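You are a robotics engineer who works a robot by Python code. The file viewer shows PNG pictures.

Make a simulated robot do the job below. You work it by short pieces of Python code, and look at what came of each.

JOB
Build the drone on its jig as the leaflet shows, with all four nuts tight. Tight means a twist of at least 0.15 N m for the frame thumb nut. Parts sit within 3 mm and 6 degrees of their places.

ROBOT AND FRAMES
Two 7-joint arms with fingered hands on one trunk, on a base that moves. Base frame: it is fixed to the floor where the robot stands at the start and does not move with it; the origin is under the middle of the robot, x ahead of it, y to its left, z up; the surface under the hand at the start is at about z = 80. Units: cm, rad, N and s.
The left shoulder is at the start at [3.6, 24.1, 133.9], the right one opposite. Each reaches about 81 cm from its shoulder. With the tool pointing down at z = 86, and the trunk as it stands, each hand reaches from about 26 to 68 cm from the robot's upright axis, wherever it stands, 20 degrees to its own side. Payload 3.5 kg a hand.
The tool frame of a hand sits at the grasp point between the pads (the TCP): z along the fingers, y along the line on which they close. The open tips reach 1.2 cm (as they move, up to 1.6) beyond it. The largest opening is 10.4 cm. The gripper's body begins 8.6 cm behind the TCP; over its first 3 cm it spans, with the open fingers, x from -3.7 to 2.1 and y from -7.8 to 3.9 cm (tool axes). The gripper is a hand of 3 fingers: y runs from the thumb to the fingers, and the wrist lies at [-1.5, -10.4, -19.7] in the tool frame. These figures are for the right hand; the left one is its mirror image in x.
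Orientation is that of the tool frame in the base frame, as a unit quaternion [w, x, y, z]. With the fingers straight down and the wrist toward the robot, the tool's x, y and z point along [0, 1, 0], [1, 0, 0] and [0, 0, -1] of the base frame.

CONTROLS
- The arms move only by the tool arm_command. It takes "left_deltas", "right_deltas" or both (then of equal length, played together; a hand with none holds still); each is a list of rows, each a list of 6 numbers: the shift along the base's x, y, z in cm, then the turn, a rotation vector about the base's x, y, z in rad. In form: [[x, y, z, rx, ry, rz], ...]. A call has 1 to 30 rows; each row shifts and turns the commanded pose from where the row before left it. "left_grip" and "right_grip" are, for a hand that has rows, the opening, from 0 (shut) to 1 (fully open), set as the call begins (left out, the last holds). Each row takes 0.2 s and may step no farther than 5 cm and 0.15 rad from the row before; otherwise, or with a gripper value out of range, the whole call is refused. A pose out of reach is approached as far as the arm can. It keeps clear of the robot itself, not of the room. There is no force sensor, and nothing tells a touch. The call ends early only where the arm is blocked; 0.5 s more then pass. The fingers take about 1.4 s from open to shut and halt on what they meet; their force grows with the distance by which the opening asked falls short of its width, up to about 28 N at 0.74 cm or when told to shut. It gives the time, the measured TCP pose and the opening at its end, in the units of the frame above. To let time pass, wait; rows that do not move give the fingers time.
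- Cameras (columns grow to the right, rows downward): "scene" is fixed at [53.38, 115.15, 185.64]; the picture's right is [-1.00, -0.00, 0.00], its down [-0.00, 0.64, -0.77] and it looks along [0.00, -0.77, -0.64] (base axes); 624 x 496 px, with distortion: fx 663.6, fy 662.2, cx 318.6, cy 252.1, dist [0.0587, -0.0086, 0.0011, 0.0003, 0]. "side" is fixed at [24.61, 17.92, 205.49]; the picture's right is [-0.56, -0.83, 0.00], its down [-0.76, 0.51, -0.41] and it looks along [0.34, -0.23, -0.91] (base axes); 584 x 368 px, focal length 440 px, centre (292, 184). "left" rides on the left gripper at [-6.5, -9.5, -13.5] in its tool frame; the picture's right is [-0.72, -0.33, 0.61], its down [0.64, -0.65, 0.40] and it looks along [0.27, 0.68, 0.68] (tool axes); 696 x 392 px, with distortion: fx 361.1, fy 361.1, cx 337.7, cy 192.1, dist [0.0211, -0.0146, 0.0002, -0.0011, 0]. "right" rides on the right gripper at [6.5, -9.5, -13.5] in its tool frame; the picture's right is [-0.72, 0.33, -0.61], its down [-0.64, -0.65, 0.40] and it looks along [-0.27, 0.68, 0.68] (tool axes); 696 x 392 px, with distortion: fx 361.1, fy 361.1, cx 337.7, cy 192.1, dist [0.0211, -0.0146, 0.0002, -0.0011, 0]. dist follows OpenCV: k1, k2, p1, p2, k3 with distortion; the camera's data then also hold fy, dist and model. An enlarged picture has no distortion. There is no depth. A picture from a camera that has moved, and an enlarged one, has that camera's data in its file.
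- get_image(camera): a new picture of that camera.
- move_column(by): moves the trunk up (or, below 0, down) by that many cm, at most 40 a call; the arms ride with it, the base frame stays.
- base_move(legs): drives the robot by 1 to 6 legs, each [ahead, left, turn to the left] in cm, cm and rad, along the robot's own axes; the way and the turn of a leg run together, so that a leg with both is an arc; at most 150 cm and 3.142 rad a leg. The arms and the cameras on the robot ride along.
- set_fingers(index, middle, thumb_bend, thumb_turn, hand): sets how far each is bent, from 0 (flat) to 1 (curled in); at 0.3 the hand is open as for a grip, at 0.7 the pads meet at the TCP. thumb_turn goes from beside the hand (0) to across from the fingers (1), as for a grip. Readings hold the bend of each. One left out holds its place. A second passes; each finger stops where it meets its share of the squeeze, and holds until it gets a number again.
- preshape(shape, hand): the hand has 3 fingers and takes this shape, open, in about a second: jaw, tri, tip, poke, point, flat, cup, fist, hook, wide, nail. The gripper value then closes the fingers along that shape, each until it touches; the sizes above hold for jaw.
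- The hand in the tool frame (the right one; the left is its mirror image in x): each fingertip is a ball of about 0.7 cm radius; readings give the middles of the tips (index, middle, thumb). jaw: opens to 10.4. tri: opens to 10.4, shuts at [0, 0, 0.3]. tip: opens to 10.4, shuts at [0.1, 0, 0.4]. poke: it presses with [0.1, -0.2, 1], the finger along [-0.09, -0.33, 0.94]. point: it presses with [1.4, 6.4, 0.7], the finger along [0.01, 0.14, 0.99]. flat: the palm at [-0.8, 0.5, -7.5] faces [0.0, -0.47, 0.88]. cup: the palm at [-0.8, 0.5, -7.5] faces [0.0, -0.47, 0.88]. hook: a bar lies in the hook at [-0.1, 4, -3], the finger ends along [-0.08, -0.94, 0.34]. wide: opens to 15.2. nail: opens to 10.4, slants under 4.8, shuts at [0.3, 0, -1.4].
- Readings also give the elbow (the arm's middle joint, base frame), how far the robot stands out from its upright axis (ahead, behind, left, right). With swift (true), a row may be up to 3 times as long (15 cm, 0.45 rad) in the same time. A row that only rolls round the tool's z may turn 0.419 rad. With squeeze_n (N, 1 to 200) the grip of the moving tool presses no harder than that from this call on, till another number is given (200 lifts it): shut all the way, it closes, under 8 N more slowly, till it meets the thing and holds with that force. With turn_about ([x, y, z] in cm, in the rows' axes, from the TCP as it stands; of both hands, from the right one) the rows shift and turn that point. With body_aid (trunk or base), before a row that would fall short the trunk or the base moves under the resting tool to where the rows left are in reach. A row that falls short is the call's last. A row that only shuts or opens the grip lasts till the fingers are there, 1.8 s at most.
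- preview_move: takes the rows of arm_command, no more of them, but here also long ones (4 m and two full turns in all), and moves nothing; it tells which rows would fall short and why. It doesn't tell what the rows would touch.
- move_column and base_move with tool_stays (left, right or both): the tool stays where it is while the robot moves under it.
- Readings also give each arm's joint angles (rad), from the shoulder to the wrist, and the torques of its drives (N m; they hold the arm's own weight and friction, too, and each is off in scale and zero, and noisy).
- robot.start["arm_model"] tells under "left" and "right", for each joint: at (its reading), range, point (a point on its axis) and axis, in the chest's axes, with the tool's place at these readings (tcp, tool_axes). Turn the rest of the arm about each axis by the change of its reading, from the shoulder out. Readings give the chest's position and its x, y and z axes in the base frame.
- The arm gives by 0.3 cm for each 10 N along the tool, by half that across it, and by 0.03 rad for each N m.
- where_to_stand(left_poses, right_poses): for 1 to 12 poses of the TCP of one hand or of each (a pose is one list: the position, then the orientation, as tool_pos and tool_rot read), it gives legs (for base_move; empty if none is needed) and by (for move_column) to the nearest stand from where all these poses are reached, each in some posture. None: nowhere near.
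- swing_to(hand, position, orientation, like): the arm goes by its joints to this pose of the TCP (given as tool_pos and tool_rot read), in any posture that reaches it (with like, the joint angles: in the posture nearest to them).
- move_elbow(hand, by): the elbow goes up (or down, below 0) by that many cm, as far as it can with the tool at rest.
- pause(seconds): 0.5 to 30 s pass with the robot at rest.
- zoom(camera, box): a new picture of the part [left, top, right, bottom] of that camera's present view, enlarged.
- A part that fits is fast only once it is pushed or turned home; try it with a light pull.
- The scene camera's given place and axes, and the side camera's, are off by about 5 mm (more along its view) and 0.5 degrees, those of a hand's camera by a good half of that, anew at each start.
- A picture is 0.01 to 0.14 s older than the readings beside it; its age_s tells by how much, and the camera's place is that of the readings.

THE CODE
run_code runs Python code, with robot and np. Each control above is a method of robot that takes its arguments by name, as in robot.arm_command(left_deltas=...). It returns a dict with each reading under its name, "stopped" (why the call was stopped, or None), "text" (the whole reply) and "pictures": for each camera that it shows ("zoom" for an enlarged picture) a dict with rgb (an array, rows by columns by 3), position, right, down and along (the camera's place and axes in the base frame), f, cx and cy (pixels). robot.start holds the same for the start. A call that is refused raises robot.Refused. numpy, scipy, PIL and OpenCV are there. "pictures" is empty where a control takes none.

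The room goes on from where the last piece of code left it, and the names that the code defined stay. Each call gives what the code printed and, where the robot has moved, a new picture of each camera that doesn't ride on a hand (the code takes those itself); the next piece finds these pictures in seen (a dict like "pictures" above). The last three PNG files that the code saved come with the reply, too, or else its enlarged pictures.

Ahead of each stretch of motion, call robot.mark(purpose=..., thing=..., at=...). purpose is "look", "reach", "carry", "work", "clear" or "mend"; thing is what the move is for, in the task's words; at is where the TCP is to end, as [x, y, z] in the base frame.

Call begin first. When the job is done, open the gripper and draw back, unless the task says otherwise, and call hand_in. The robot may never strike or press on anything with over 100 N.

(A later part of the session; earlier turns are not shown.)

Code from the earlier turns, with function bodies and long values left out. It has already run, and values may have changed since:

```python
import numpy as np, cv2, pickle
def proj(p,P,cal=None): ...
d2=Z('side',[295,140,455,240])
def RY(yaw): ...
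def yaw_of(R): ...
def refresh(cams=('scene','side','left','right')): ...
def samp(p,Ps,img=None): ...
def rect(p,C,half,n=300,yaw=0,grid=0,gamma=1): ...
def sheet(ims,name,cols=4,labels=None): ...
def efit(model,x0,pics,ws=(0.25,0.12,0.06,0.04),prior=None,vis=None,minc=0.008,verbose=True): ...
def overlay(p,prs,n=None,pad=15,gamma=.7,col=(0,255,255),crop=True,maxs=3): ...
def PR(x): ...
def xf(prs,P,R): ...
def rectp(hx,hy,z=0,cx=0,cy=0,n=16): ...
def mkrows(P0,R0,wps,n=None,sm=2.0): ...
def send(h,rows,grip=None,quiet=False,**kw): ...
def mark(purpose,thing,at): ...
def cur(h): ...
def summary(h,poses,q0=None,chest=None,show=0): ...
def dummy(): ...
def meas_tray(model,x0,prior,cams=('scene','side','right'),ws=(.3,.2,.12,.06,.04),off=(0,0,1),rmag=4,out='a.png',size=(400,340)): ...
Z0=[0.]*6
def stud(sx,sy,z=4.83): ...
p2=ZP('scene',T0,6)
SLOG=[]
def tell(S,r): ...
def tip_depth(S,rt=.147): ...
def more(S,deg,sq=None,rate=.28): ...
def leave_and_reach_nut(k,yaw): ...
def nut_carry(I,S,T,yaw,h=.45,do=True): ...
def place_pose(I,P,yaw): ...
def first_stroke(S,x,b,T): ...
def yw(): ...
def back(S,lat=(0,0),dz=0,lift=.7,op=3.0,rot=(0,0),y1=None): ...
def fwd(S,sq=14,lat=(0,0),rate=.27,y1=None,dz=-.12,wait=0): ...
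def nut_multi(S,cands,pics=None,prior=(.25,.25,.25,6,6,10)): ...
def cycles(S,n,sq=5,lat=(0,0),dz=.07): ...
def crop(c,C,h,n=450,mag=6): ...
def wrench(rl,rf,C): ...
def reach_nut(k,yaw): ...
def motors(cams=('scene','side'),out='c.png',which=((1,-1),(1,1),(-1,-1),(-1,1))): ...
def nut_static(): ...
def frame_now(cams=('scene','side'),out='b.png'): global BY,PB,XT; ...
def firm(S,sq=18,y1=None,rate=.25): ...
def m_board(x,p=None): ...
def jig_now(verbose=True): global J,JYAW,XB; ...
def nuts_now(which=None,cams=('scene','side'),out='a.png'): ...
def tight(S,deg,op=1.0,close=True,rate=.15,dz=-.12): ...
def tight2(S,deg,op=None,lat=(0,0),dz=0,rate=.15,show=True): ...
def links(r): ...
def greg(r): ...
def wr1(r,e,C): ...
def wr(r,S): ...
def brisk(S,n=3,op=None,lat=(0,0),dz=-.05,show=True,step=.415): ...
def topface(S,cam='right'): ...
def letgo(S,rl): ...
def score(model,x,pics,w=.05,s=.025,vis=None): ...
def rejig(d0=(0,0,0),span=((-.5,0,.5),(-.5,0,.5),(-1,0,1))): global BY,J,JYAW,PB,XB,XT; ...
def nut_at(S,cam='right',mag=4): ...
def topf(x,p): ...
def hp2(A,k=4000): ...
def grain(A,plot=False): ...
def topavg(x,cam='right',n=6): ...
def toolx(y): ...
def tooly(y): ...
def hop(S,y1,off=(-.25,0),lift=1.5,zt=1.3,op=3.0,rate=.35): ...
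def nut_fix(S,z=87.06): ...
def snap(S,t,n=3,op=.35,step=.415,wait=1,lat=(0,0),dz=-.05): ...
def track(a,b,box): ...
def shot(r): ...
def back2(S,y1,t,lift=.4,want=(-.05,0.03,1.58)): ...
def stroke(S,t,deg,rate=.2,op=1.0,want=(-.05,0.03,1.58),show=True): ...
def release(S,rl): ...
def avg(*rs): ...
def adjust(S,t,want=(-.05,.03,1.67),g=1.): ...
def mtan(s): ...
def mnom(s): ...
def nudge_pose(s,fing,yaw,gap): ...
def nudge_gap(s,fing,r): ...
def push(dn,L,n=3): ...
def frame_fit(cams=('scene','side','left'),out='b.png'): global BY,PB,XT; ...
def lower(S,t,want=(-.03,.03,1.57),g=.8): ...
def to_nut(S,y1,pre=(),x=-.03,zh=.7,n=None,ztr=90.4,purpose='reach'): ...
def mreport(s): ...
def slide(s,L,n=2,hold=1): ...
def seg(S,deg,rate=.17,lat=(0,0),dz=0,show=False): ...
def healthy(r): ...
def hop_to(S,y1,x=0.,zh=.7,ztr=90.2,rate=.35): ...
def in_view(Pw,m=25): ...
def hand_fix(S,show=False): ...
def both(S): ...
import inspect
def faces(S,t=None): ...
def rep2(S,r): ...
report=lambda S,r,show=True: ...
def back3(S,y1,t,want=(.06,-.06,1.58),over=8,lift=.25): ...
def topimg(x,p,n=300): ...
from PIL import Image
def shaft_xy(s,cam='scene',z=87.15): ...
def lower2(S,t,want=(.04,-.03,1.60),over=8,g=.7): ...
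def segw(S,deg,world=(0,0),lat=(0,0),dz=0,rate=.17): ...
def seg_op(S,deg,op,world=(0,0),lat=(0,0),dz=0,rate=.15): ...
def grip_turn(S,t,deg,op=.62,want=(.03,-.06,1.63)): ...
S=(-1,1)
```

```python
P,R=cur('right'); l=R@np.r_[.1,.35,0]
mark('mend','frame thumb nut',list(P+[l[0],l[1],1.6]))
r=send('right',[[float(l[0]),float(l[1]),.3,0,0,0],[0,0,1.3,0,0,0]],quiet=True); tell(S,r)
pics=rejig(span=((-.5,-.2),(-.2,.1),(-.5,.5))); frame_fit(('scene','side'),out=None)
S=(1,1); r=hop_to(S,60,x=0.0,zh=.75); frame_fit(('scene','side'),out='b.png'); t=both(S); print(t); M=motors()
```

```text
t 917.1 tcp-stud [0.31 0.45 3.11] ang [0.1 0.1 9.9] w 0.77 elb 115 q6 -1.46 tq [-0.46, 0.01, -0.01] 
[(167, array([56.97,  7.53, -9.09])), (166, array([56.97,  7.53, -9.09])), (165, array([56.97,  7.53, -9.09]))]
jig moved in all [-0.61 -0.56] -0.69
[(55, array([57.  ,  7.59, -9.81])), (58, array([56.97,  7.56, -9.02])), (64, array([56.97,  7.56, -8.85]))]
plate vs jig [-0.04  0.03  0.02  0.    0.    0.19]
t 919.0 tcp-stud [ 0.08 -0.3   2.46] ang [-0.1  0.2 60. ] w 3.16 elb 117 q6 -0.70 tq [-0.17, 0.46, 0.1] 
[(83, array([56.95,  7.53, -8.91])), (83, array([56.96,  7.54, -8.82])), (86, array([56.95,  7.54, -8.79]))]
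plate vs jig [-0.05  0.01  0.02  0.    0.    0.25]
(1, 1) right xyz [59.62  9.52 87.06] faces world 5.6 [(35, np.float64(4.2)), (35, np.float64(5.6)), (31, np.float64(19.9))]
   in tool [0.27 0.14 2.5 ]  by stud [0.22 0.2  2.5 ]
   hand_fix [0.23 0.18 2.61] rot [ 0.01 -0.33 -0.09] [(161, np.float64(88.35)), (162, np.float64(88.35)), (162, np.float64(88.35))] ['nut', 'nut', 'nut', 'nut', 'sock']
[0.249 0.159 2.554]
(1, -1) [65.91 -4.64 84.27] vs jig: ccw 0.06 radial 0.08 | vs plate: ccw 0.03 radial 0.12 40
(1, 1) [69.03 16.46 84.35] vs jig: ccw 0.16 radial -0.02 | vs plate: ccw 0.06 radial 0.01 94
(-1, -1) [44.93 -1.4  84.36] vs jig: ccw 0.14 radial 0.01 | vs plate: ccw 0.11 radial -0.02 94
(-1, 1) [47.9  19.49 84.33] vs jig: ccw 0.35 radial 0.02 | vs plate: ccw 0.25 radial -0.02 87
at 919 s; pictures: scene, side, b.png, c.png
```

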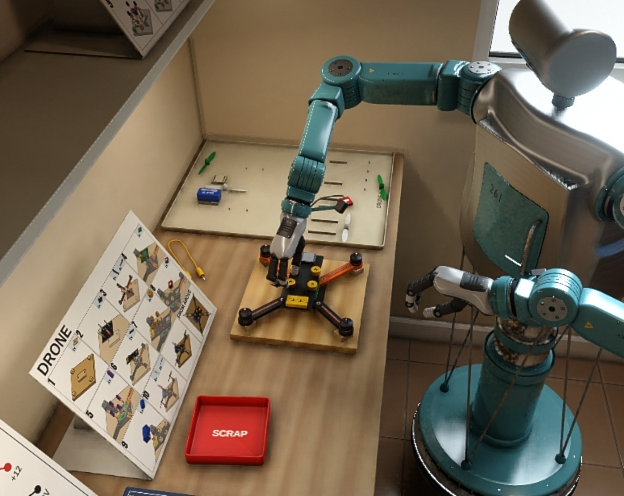

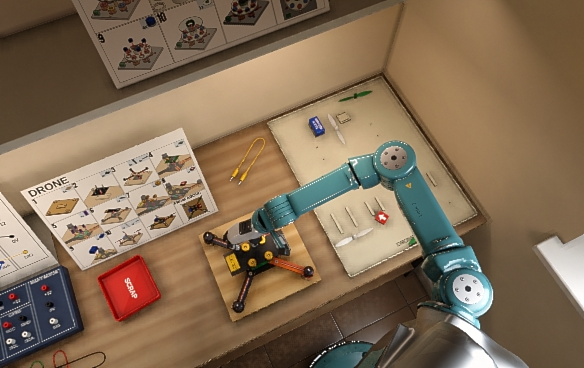

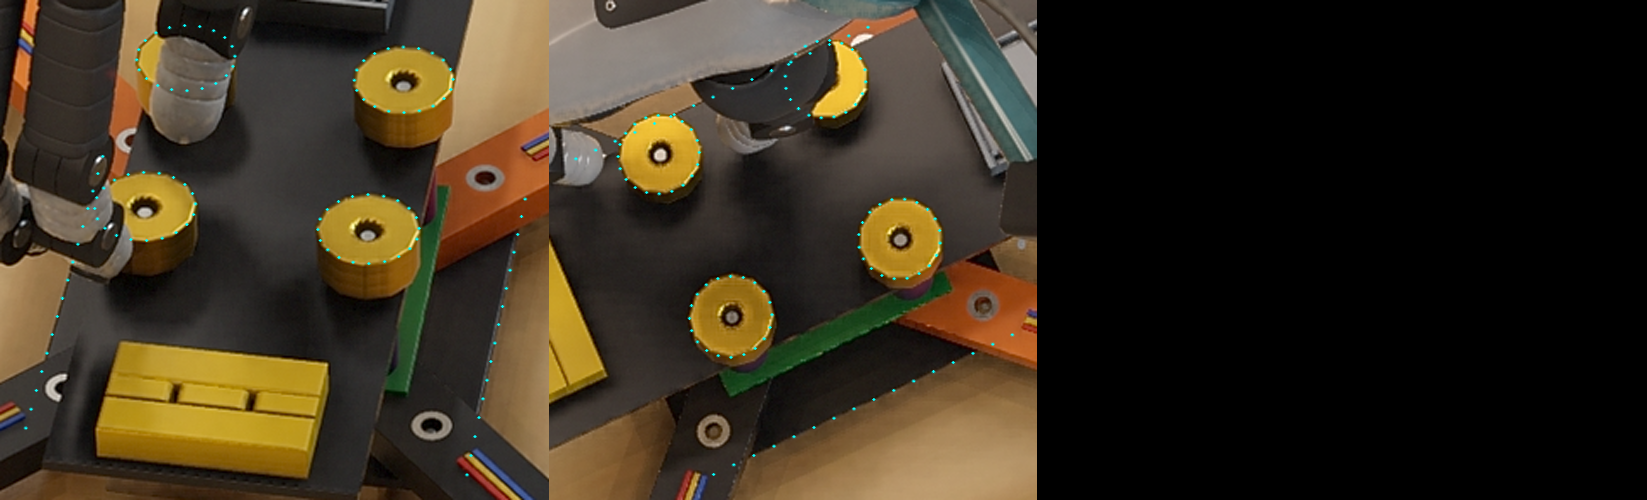

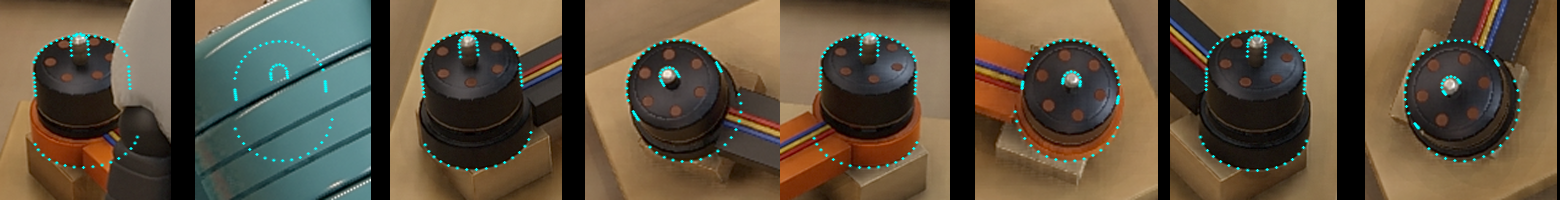

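```python
t=lower2(S,t,want=(-.03,-.05,1.68),over=12,g=.85); print(t); dummy()
```

```text
t 919.8 tcp-stud [-0.03  0.08  1.48] ang [ 0.   0.3 47.9] w 3.16 elb 116 q6 -0.81 tq [-0.35, 0.33, 0.09] 
   Ftool [ 0.  -1.  -1.5] cw 0.03+-0.06
(1, 1) right xyz [59.68  9.48 87.04] faces world 5.0 [(33, np.float64(5.0)), (32, np.float64(5.2)), (24, np.float64(19.3))]
   in tool [-0.11 -0.11  1.52]  by stud [-0.08 -0.03  1.52]
   hand_fix [-0.17 -0.04  1.67] rot [ 0.14 -0.53  0.04] [(97, np.float64(88.31)), (97, np.float64(88.31)), (96, np.float64(88.31))] ['nut', 'nut', 'sock']
[-0.14  -0.075  1.594]
at 920 s; pictures: scene, side, z.png
```

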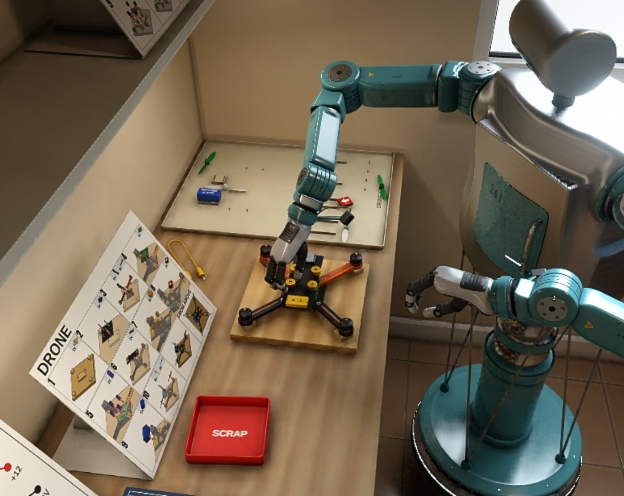

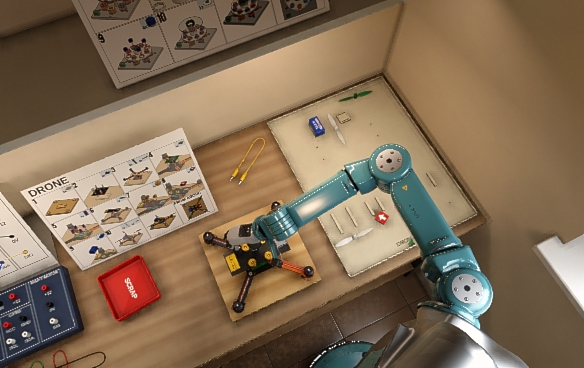

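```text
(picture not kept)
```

```python
mark('work','frame thumb nut',list(cur('right')[0]))
rl=stroke(S,np.array([-.13,-.08,1.59]),22,rate=.15,op=.62,want=(.01,-.06,1.65))
```

```text
t 921.7 tcp-stud [-0.18  0.12  1.53] ang [ 0.1  0.1 26.1] w 1.18 elb 116 q6 -1.11 tq [-0.77, -0.69, -0.01] 
   tips [[0.7, 1.25, 0.3], [-1.16, 1.2, 0.42], [-0.44, -1.47, 0.13]]
   Ftool [-3.9  0.6 -1.3] cw 0.11+-0.06
   hand_fix [-0.32  0.11  1.62] rot [-0.18 -0.11 -1.24] [(102, np.float64(88.4)), (103, np.float64(88.41)), (103, np.float64(88.41))] ['nut', 'nut', 'nut', 'sock']
   faces 28.5 [(21, np.float64(28.5)), (20, np.float64(28.4)), (18, np.float64(26.6)), (19, np.float64(28.3))]
at 922 s; pictures: scene, side, a.png
```

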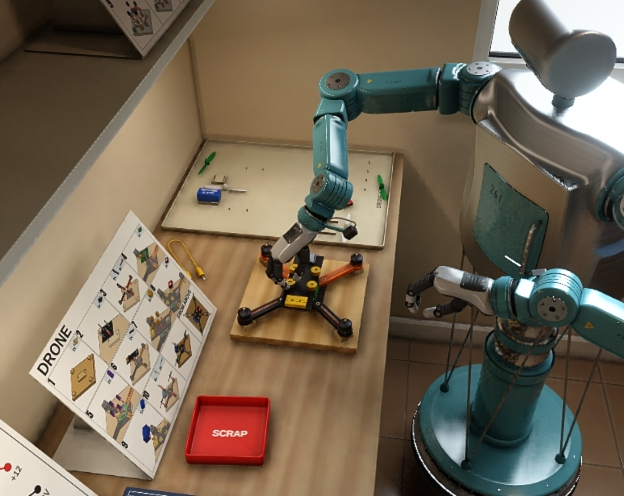

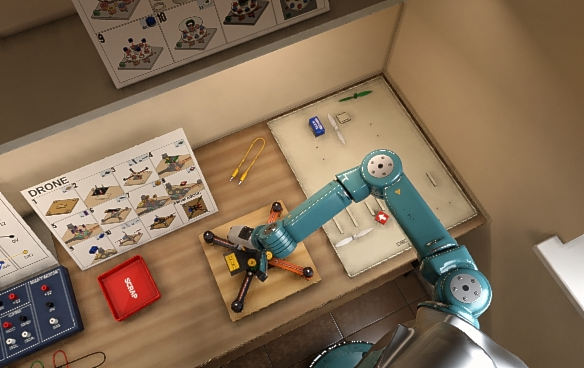

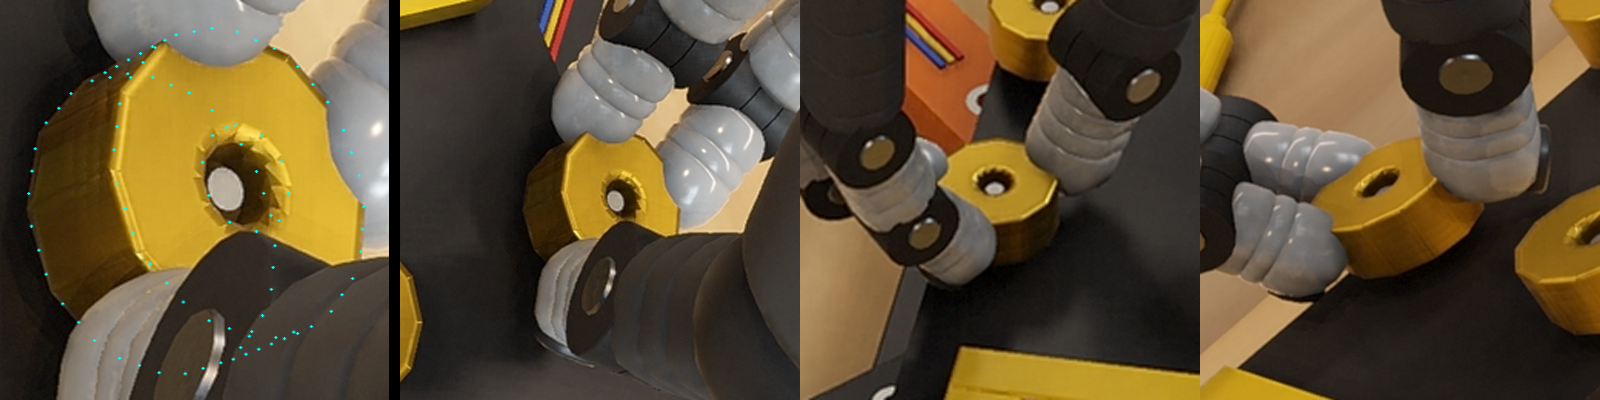

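```python
rl=segw(S,10,lat=(-.13,0),rate=.15)
```

```text
t 922.7 tcp-stud [-0.05 -0.06  1.51] ang [ 0.3  0.1 16.2] w 1.21 elb 115 q6 -1.25 tq [-0.53, -0.16, 0.19] 
   tips [[0.54, 1.46, 0.39], [-1.17, 0.81, 0.2], [0.06, -1.49, 0.21]]
   Ftool [-0.5  0.3  0.1] cw 0.19+-0.06
   hand_fix [0.16 0.07 1.58] rot [ 0.06 -0.06 -1.1 ] [(91, np.float64(88.39)), (102, np.float64(88.42)), (101, np.float64(88.43))] ['nut', 'nut', 'nut', 'sock']
   faces 17.3 [(21, np.float64(17.9)), (22, np.float64(17.3)), (20, np.float64(17.8)), (21, np.float64(17.6))]
at 923 s; pictures: scene, side, a.png
```

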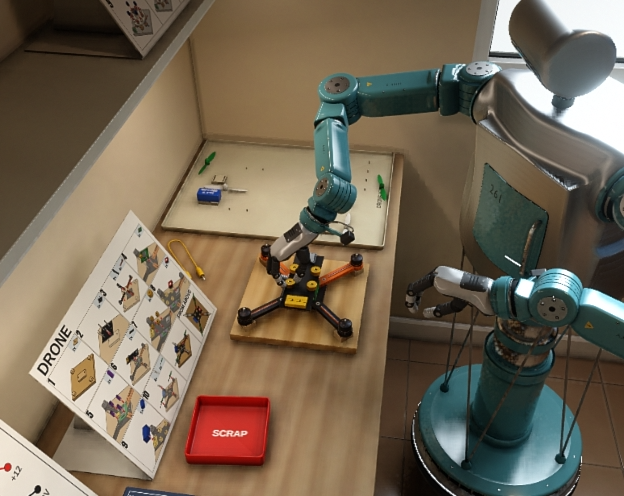

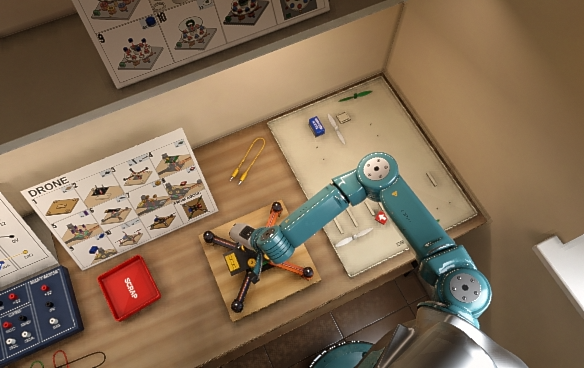

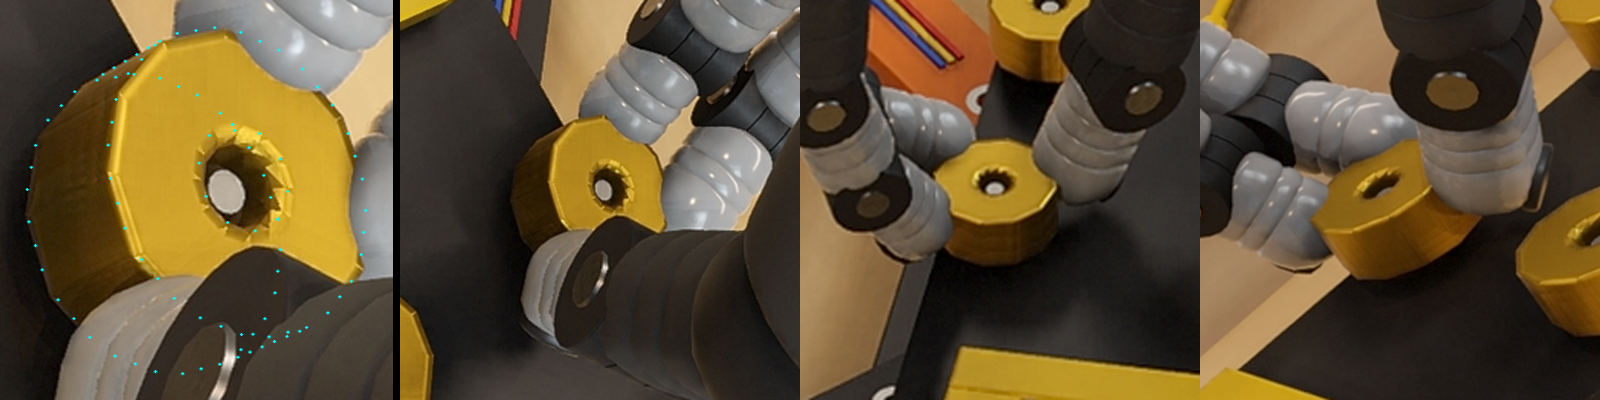

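```python
rl=segw(S,9,lat=(0,0),rate=.13)
```

```text
t 923.7 tcp-stud [-0.04 -0.46  1.46] ang [0.2 0.2 7.2] w 1.19 elb 115 q6 -1.37 tq [-1.23, 0.56, 0.32] 
   tips [[0.61, 1.45, 0.41], [-0.99, 0.66, 0.05], [-0.03, -1.4, 0.26]]
   Ftool [ 3.2  3.5 -0.2] cw 0.10+-0.06
   hand_fix [0.43 0.05 1.62] rot [-0.11 -0.09 -0.91] [(98, np.float64(88.33)), (99, np.float64(88.35)), (100, np.float64(88.34))] ['nut', 'nut', 'nut', 'sock']
   faces 20.3 [(23, np.float64(21.0)), (23, np.float64(20.5)), (25, np.float64(20.3)), (23, np.float64(20.8))]
at 924 s; pictures: scene, side, a.png
```

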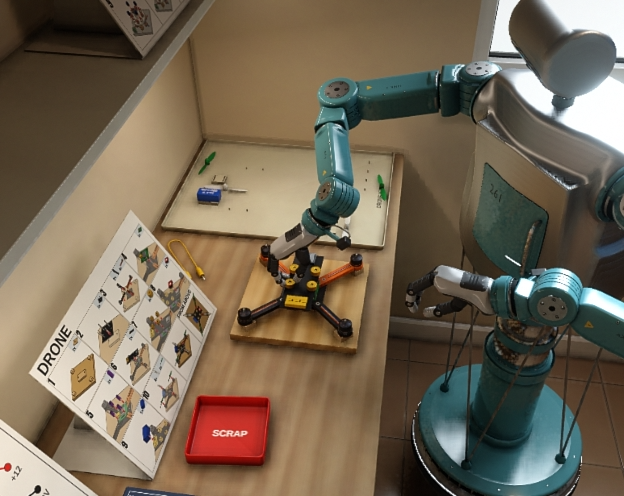

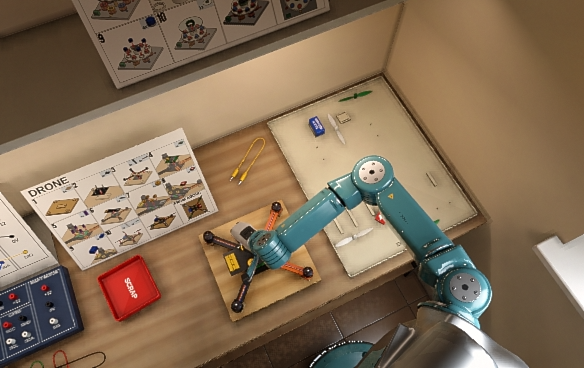

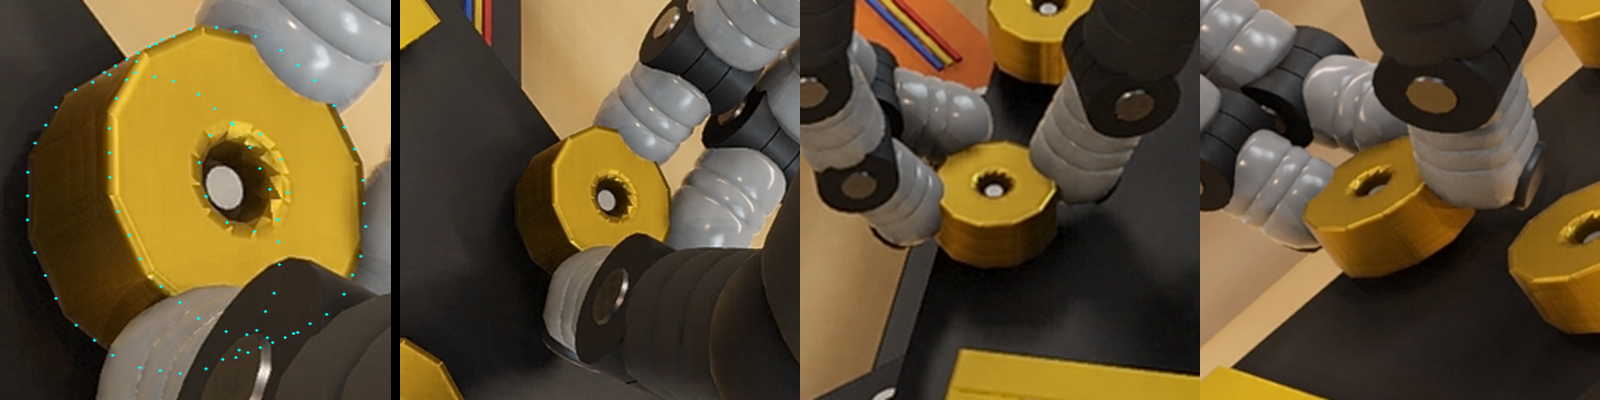

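```python
mark('clear','frame thumb nut',list(cur('right')[0]))
r=send('right',[Z0],grip=3.0/10.4,quiet=True); SLOG.append(('open',S,r)); wrench(rl,r,np.r_[stud(*S)[:2],88.3]); print(r['right_width'])
frame_fit(('scene','side'),out=None); t=both(S); refresh()
C=np.array([46.6,-29.6,81.4])
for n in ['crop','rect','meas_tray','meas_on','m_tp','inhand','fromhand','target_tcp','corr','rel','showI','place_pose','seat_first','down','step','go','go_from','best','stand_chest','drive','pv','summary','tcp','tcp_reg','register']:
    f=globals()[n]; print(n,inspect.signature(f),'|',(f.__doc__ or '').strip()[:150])
sheet([crop('scene',C,5,600),crop('side',C,5,600)],'a.png',2)
```

```text
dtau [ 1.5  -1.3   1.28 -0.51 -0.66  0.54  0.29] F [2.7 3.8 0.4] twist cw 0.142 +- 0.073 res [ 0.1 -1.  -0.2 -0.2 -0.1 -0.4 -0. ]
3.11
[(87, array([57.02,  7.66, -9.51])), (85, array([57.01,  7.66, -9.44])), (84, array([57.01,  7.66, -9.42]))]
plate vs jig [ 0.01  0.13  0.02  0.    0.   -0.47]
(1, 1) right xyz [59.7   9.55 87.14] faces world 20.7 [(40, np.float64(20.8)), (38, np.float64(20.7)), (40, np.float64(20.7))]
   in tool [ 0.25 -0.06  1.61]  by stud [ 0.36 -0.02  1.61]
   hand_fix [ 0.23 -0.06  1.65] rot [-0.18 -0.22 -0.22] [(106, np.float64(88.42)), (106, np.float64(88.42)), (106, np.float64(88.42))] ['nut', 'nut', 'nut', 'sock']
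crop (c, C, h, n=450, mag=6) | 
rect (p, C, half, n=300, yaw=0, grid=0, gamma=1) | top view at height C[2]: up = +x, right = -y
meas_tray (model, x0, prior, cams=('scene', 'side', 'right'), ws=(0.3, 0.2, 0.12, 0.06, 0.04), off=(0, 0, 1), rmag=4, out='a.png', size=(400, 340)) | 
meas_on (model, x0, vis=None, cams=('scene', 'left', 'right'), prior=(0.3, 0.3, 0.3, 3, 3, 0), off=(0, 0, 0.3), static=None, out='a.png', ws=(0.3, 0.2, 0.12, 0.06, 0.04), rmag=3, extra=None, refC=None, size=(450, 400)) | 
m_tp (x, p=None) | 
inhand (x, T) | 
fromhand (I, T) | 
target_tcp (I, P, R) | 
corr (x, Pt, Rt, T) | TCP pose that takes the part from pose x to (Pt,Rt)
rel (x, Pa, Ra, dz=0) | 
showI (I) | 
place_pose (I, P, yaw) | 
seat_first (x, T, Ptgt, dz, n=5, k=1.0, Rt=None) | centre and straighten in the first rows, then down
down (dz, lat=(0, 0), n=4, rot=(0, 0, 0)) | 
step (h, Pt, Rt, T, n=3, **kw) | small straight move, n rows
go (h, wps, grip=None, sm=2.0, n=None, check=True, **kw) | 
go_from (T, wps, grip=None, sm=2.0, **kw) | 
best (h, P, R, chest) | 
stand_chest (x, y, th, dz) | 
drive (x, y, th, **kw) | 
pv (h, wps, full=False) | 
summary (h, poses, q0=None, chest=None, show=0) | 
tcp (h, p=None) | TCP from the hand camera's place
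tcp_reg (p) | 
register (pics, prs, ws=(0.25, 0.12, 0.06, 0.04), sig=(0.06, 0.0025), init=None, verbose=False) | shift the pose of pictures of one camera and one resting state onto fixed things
at 925 s; pictures: scene, side, a.png
```

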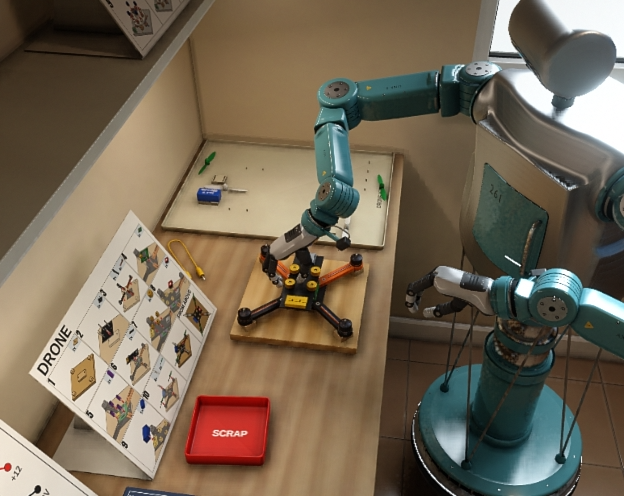

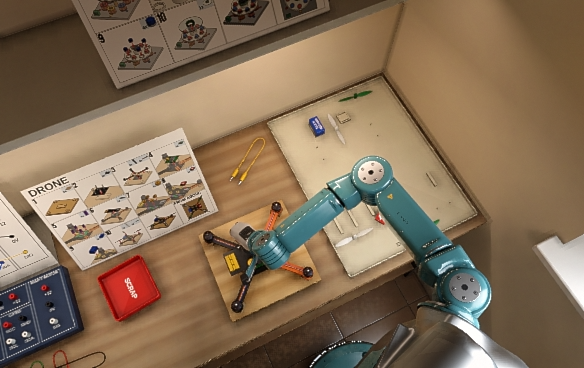

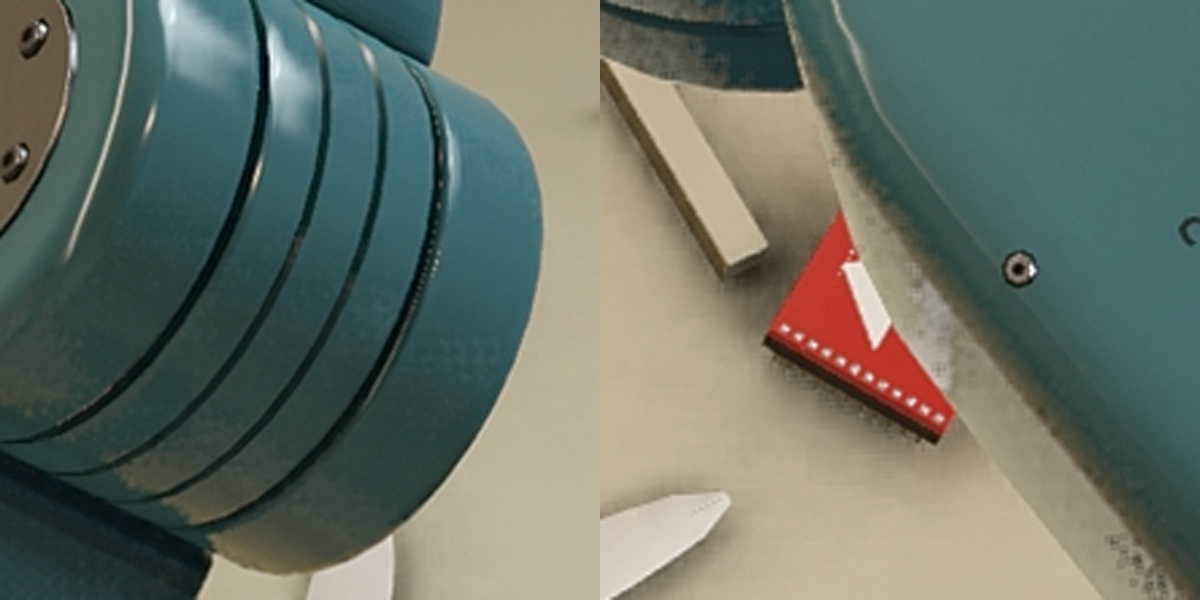

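```python
import os
def ispic(v): return isinstance(v,dict) and 'rgb' in v
for k,v in list(globals().items()):
    if ispic(v): print(k,v['rgb'].shape,end='; ')
    elif isinstance(v,dict) and v and all(ispic(u) for u in v.values()): print(k,{a:u['rgb'].shape[:2] for a,u in v.items()},end='; ')
    elif isinstance(v,list) and v and all(ispic(u) for u in v): print(k,len(v),end='; ')
print(); print(sorted(os.listdir('.'))[:80])
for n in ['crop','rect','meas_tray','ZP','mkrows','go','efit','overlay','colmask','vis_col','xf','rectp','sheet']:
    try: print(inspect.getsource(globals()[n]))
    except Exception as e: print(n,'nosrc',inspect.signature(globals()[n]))
z1=robot.zoom(camera='side',box=[90,170,230,260])['pictures']['zoom']['rgb']; z2=robot.zoom(camera='scene',box=[90,290,220,470])['pictures']['zoom']['rgb']
Image.fromarray(z1).save('a.png'); Image.fromarray(z2).save('b.png')
```

```text
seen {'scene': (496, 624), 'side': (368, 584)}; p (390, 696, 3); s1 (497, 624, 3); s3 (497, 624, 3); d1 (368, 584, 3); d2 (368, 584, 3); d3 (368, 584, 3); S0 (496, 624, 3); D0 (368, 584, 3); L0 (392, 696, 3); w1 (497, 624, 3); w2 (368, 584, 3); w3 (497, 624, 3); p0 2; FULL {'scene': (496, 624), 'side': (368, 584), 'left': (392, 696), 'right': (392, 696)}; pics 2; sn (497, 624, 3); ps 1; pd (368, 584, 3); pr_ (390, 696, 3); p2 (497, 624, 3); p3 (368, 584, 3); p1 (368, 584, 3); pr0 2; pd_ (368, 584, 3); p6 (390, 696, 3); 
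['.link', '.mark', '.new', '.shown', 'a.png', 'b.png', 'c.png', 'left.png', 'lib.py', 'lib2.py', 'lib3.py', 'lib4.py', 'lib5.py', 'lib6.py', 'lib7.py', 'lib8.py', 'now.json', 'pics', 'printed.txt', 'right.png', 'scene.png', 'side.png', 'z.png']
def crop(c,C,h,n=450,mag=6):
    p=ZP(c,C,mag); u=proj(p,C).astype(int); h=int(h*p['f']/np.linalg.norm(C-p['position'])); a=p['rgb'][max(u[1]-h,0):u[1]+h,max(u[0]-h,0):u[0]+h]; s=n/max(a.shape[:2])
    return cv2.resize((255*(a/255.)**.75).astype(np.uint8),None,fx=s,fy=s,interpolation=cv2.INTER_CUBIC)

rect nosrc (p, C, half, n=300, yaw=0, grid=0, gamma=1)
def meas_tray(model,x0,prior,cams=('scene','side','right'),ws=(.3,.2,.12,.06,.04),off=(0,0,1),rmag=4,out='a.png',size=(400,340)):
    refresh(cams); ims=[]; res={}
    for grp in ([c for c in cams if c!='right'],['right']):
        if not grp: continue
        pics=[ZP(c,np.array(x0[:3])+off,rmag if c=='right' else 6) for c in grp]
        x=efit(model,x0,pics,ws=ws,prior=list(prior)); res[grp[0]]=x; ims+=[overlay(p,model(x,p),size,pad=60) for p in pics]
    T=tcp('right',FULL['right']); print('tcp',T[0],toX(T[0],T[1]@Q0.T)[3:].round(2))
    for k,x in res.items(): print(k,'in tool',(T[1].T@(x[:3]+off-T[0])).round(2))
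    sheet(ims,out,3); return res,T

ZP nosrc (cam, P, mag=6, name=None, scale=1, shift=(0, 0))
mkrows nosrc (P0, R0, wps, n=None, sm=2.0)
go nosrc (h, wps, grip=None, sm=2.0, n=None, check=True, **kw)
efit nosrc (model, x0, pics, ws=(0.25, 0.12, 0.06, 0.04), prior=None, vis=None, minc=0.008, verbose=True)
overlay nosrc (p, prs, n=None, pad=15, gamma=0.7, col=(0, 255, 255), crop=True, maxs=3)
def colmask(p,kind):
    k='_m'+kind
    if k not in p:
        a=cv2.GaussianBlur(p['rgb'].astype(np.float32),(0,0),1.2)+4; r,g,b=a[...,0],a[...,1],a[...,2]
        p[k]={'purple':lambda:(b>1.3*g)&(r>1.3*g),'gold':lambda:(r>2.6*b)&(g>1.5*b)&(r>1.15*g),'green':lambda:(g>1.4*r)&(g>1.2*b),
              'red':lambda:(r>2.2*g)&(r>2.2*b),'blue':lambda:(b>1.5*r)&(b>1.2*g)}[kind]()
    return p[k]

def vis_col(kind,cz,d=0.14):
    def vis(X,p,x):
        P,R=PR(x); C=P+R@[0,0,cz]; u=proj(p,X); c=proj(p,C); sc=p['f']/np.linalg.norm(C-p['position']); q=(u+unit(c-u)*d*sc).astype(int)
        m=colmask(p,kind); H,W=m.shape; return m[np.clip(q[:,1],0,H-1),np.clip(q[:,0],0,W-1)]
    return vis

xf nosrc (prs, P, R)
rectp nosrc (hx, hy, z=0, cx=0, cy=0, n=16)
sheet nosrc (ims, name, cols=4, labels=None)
at 925 s; pictures: a.png, b.png
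```

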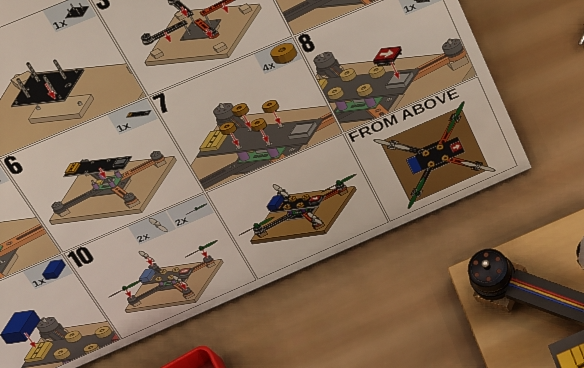

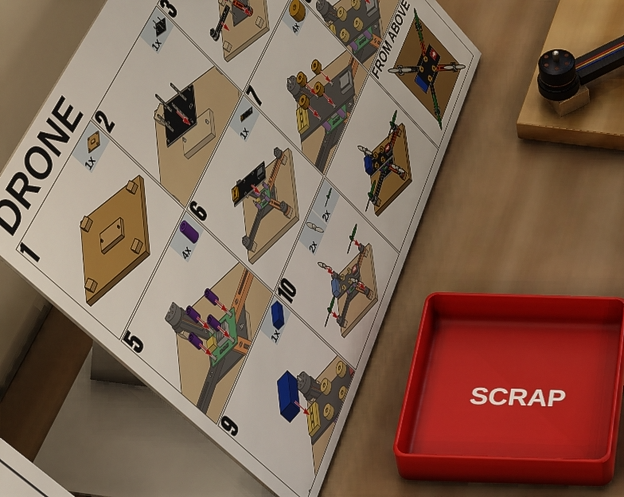

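```python
ims=[]
for box in([160,172,210,203],[172,186,222,217]):
    a=robot.zoom(camera='side',box=box)['pictures']['zoom']['rgb']; ims.append(cv2.resize((255*(a/255.)**.7).astype(np.uint8),None,fx=1.35,fy=1.35,interpolation=cv2.INTER_CUBIC))
sheet(ims,'a.png',2)
C=np.array([46.6,-29.6,81.6]); ims=[]
for k in ['s1','s3','d1','d2','d3','w1','w2','w3','sn','pd','p2','p3','p1','pd_','S0','D0']:
    p=globals()[k]
    try:
        u=proj(p,C); H,W=p['rgb'].shape[:2]
        if 0<u[0]<W and 0<u[1]<H: print(k,u.round(),round(p['f'])); ims.append(rect(p,C,5,400,grid=1))
    except Exception as e: print(k,e)
sheet(ims,'b.png',4); print(len(os.listdir('pics')),sorted(os.listdir('pics'))[-5:])
```

```text
d2 [318. 283.] 1606
d3 [227. 119.] 1606
w2 [147. 124.] 952
p2 [365. 436.] 3984
S0 [345. 201.] 664
D0 [382. 217.] 440
11224 ['997_side.png', '998_left.json', '998_left.png', '999_right.json', '999_right.png']
at 925 s; pictures: a.png, b.png
```

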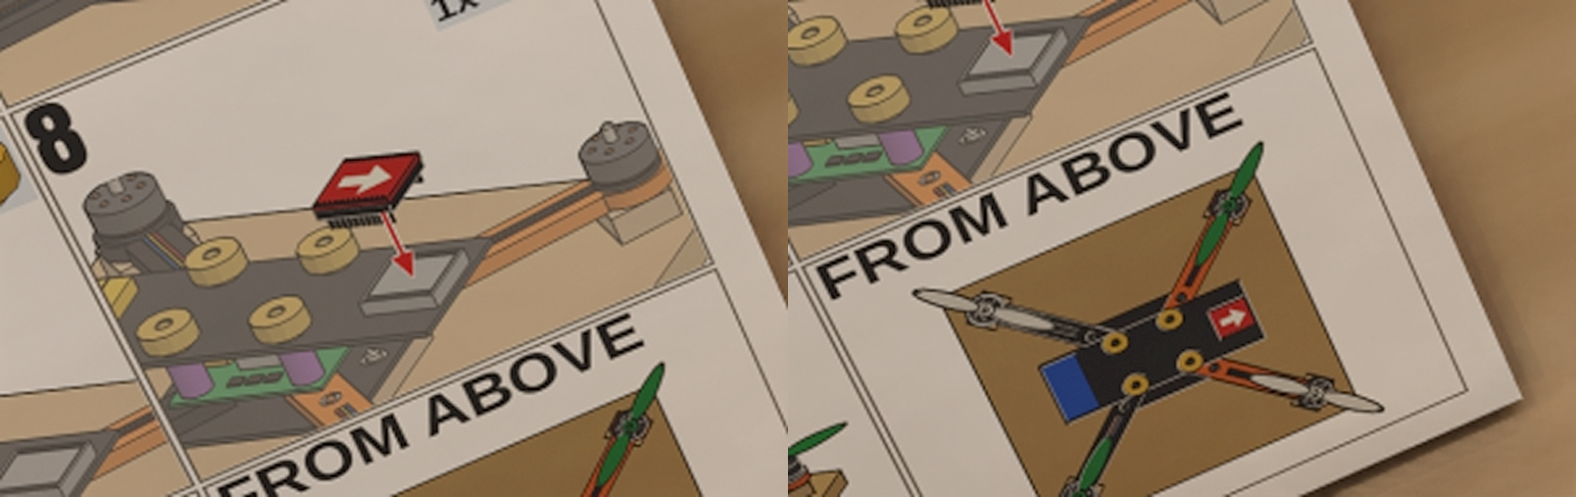

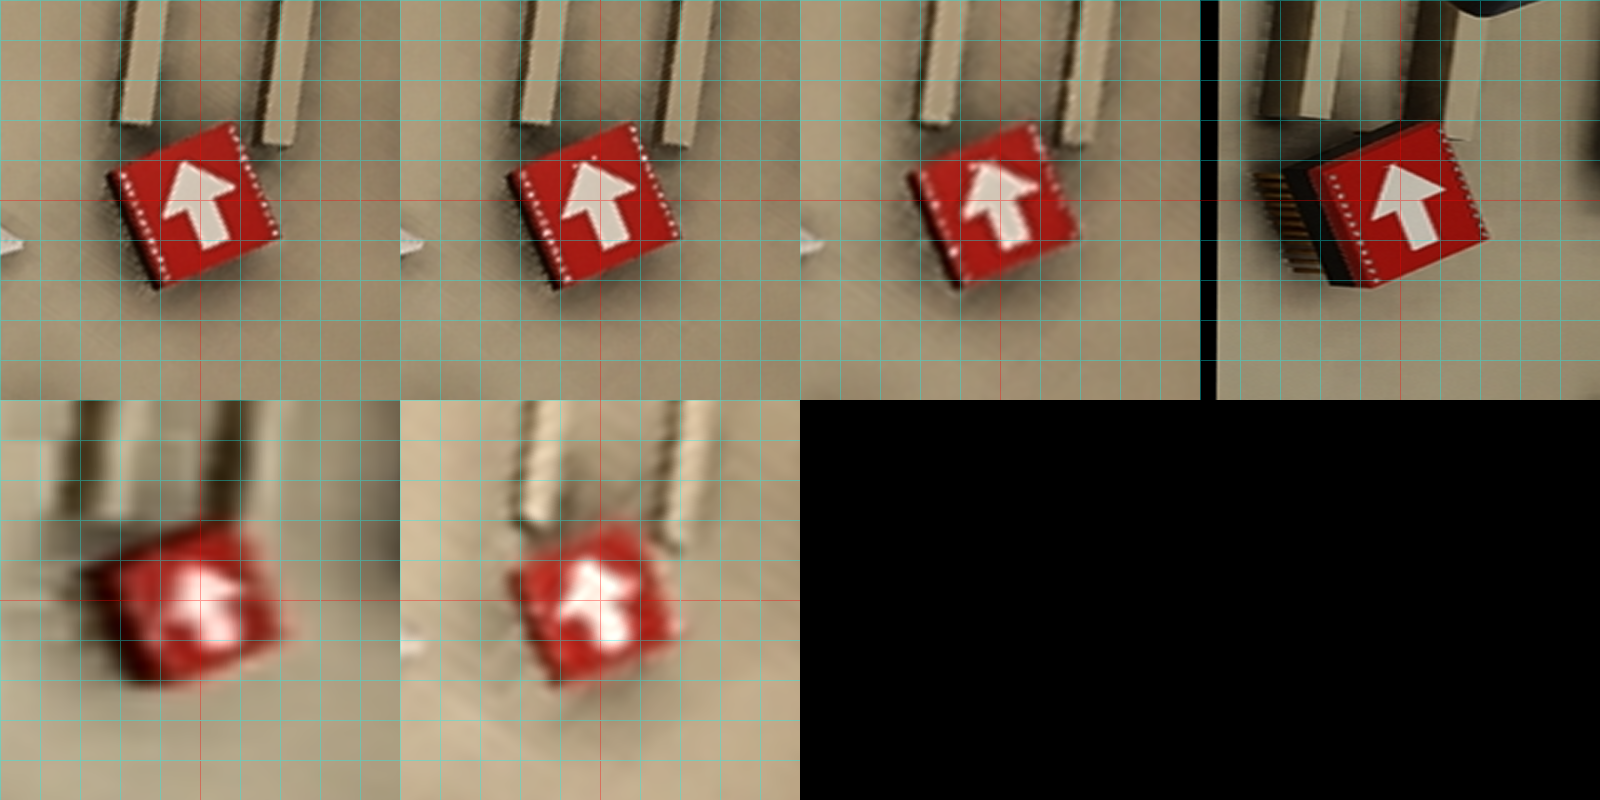

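```python
FC0=np.array([46.65,-29.55,81.6,0,0,22.]); 
def m_fc(x,p=None,h=1.55):
    P,R=PR(x); return xf(rectp(h,h),P,R)
xx=efit(m_fc,FC0,[p2,d2],ws=(.3,.15,.08,.05),prior=[.3,.3,.3,0,0,3]); print(xx)
P_,R_=PR(xx)
def side_view(p,P_,R_,sy=1,half=2.2,n=660):
    s=np.linspace(-half,half,n); z=np.linspace(.5,-1.7,n//2); X,Zz=np.meshgrid(-sy*s,z); pts=P_+X[...,None]*R_[:,0]+sy*1.5*R_[:,1]+Zz[...,None]*R_[:,2]
    im=np.dstack([samp(p,pts,p['rgb'][...,k].astype(np.float32)) for k in range(3)]); im=(255*(np.clip(im,0,255)/255)**.55).astype(np.uint8).copy()
    for zz in np.arange(-1.6,.5,.2): im[int((.5-zz)/2.2*(n//2-1)),::6]=(0,255,255) if abs(zz)>.01 else (255,255,0)
    for xx_ in np.arange(-2,2.1,.5): im[::6,int((xx_+half)/2/half*(n-1))]=(0,255,255)
    return im
sheet([overlay(p2,m_fc(xx),(600,500),pad=40,maxs=6),overlay(d2,m_fc(xx),(500,500),pad=20,maxs=8),side_view(p2,P_,R_)],'a.png',3)
P,R=cur('right'); yp=112.; Ph=np.r_[xx[:2],85.6]+.6*toolx(yp)
wps=[(np.r_[P[:2],91.2],R),(np.r_[P[:2]*.3+Ph[:2]*.7,91.5],RY(80)),(Ph+[0,0,2.5],RY(yp-6)),(Ph,RY(yp))]
rows,poses=mkrows(P,R,wps,None,2.0); print(len(rows),np.array([np.r_[p,yaw_of(r_)] for p,r_ in poses]).round(1).tolist()); sm_=summary('right',poses+[(Ph-[0,0,4],RY(yp))])
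```

```text
fit [ 46.464 -29.404  81.851   0.      0.     22.762] sd [0.012 0.031 0.026 0.    0.    0.578] ['scene 46/64', 'side 33/64']
[ 46.464 -29.404  81.851   0.      0.     22.762]
17 [[59.8, 9.2, 89.6, 7.5], [59.4, 7.9, 90.8, 10.7], [58.5, 5.5, 91.2, 17.2], [57.5, 2.8, 91.3, 24.5], [56.5, 0.1, 91.3, 31.8], [55.6, -2.7, 91.3, 39.1], [54.6, -5.4, 91.4, 46.4], [53.6, -8.1, 91.4, 53.7], [52.6, -10.8, 91.4, 61.0], [51.7, -13.6, 91.5, 68.3], [50.7, -16.3, 91.4, 75.6], [49.6, -19.3, 91.0, 82.8], [48.5, -22.5, 90.2, 90.1], [47.3, -25.8, 89.2, 97.4], [46.3, -28.5, 87.9, 104.7], [45.9, -29.6, 86.4, 110.1], [45.9, -29.6, 85.6, 112.0]]
minElbZ 115 roomElb 9.4 roomWr 15.3 chest 24.8 jm [1.3 0.7 0.4 0.3 0.6 0.6 1. ] err 0.000 maxstep 0.38 end [ 1.63  1.7  -2.15  1.69  2.27 -1.03 -1.97] [ 30. -45. 118.]
at 925 s; pictures: a.png
```

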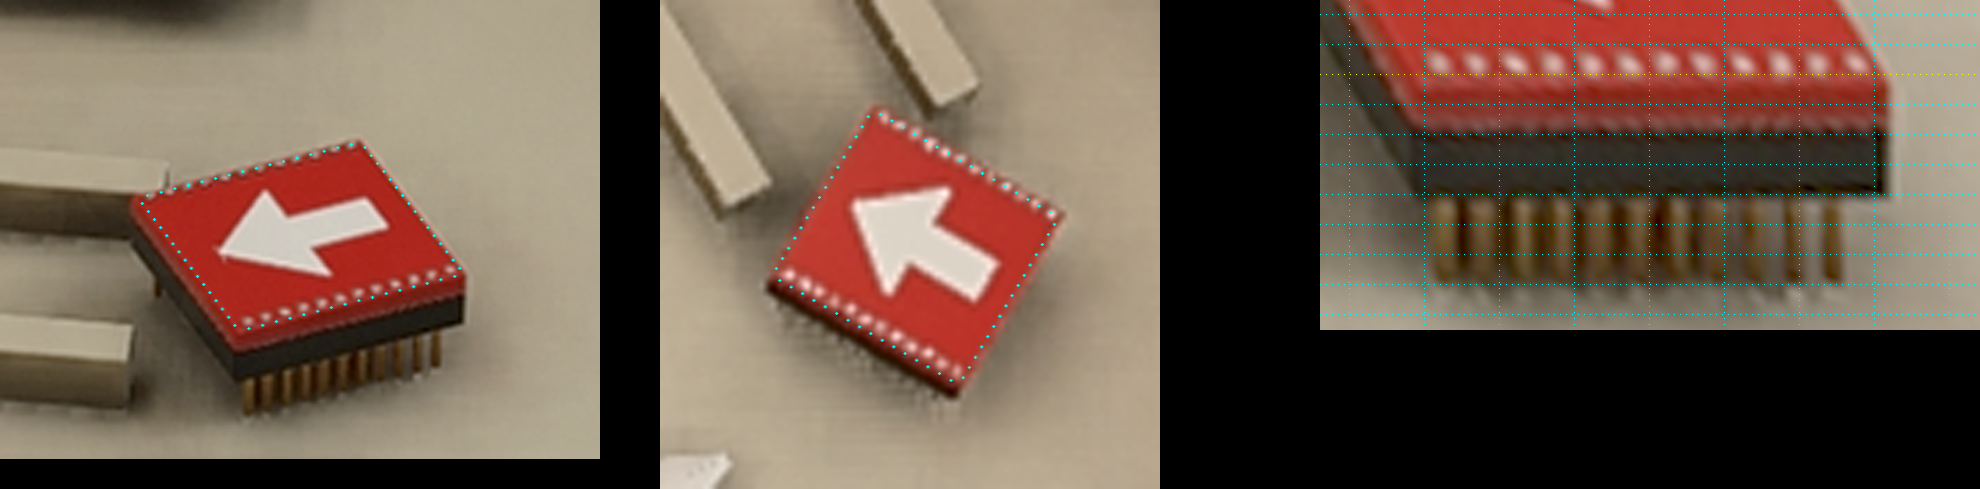

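```python
mark('reach','flight controller',list(Ph-[0,0,3.9]))
r=send('right',rows[:2],quiet=True) if False else None
r=send('right',rows,grip=4.4/10.4,quiet=True); print(r['right_tool_pos'],r['right_width'],r['stopped'],r['right_elbow'])
def m_fc(x,p=None,h=1.6):
    P,R=PR(x); return xf(rectp(h,h),P,R)
res,T=meas_tray(m_fc,np.r_[46.5,-29.5,81.75,0,0,22.7],(.3,.3,.15,0,0,3),off=(0,0,0),size=(520,450))
```

```text
[45.74, -29.59, 85.7] 4.39 None [27.47, -46.33, 118.67]
fit [ 46.599 -29.726  81.556   0.      0.     22.569] sd [0.01  0.021 0.022 0.    0.    0.485] ['scene 38/64', 'side 34/64']
fit [ 46.418 -29.514  81.644   0.      0.     23.009] sd [0.007 0.029 0.043 0.    0.    0.217] ['right 42/64']
tcp [ 45.555 -29.751  85.699] [  0.01  -0.29 111.99]
scene in tool [-0.96 -0.36  4.15]
right in tool [-0.87 -0.1   4.06]
at 929 s; pictures: scene, side, a.png
```

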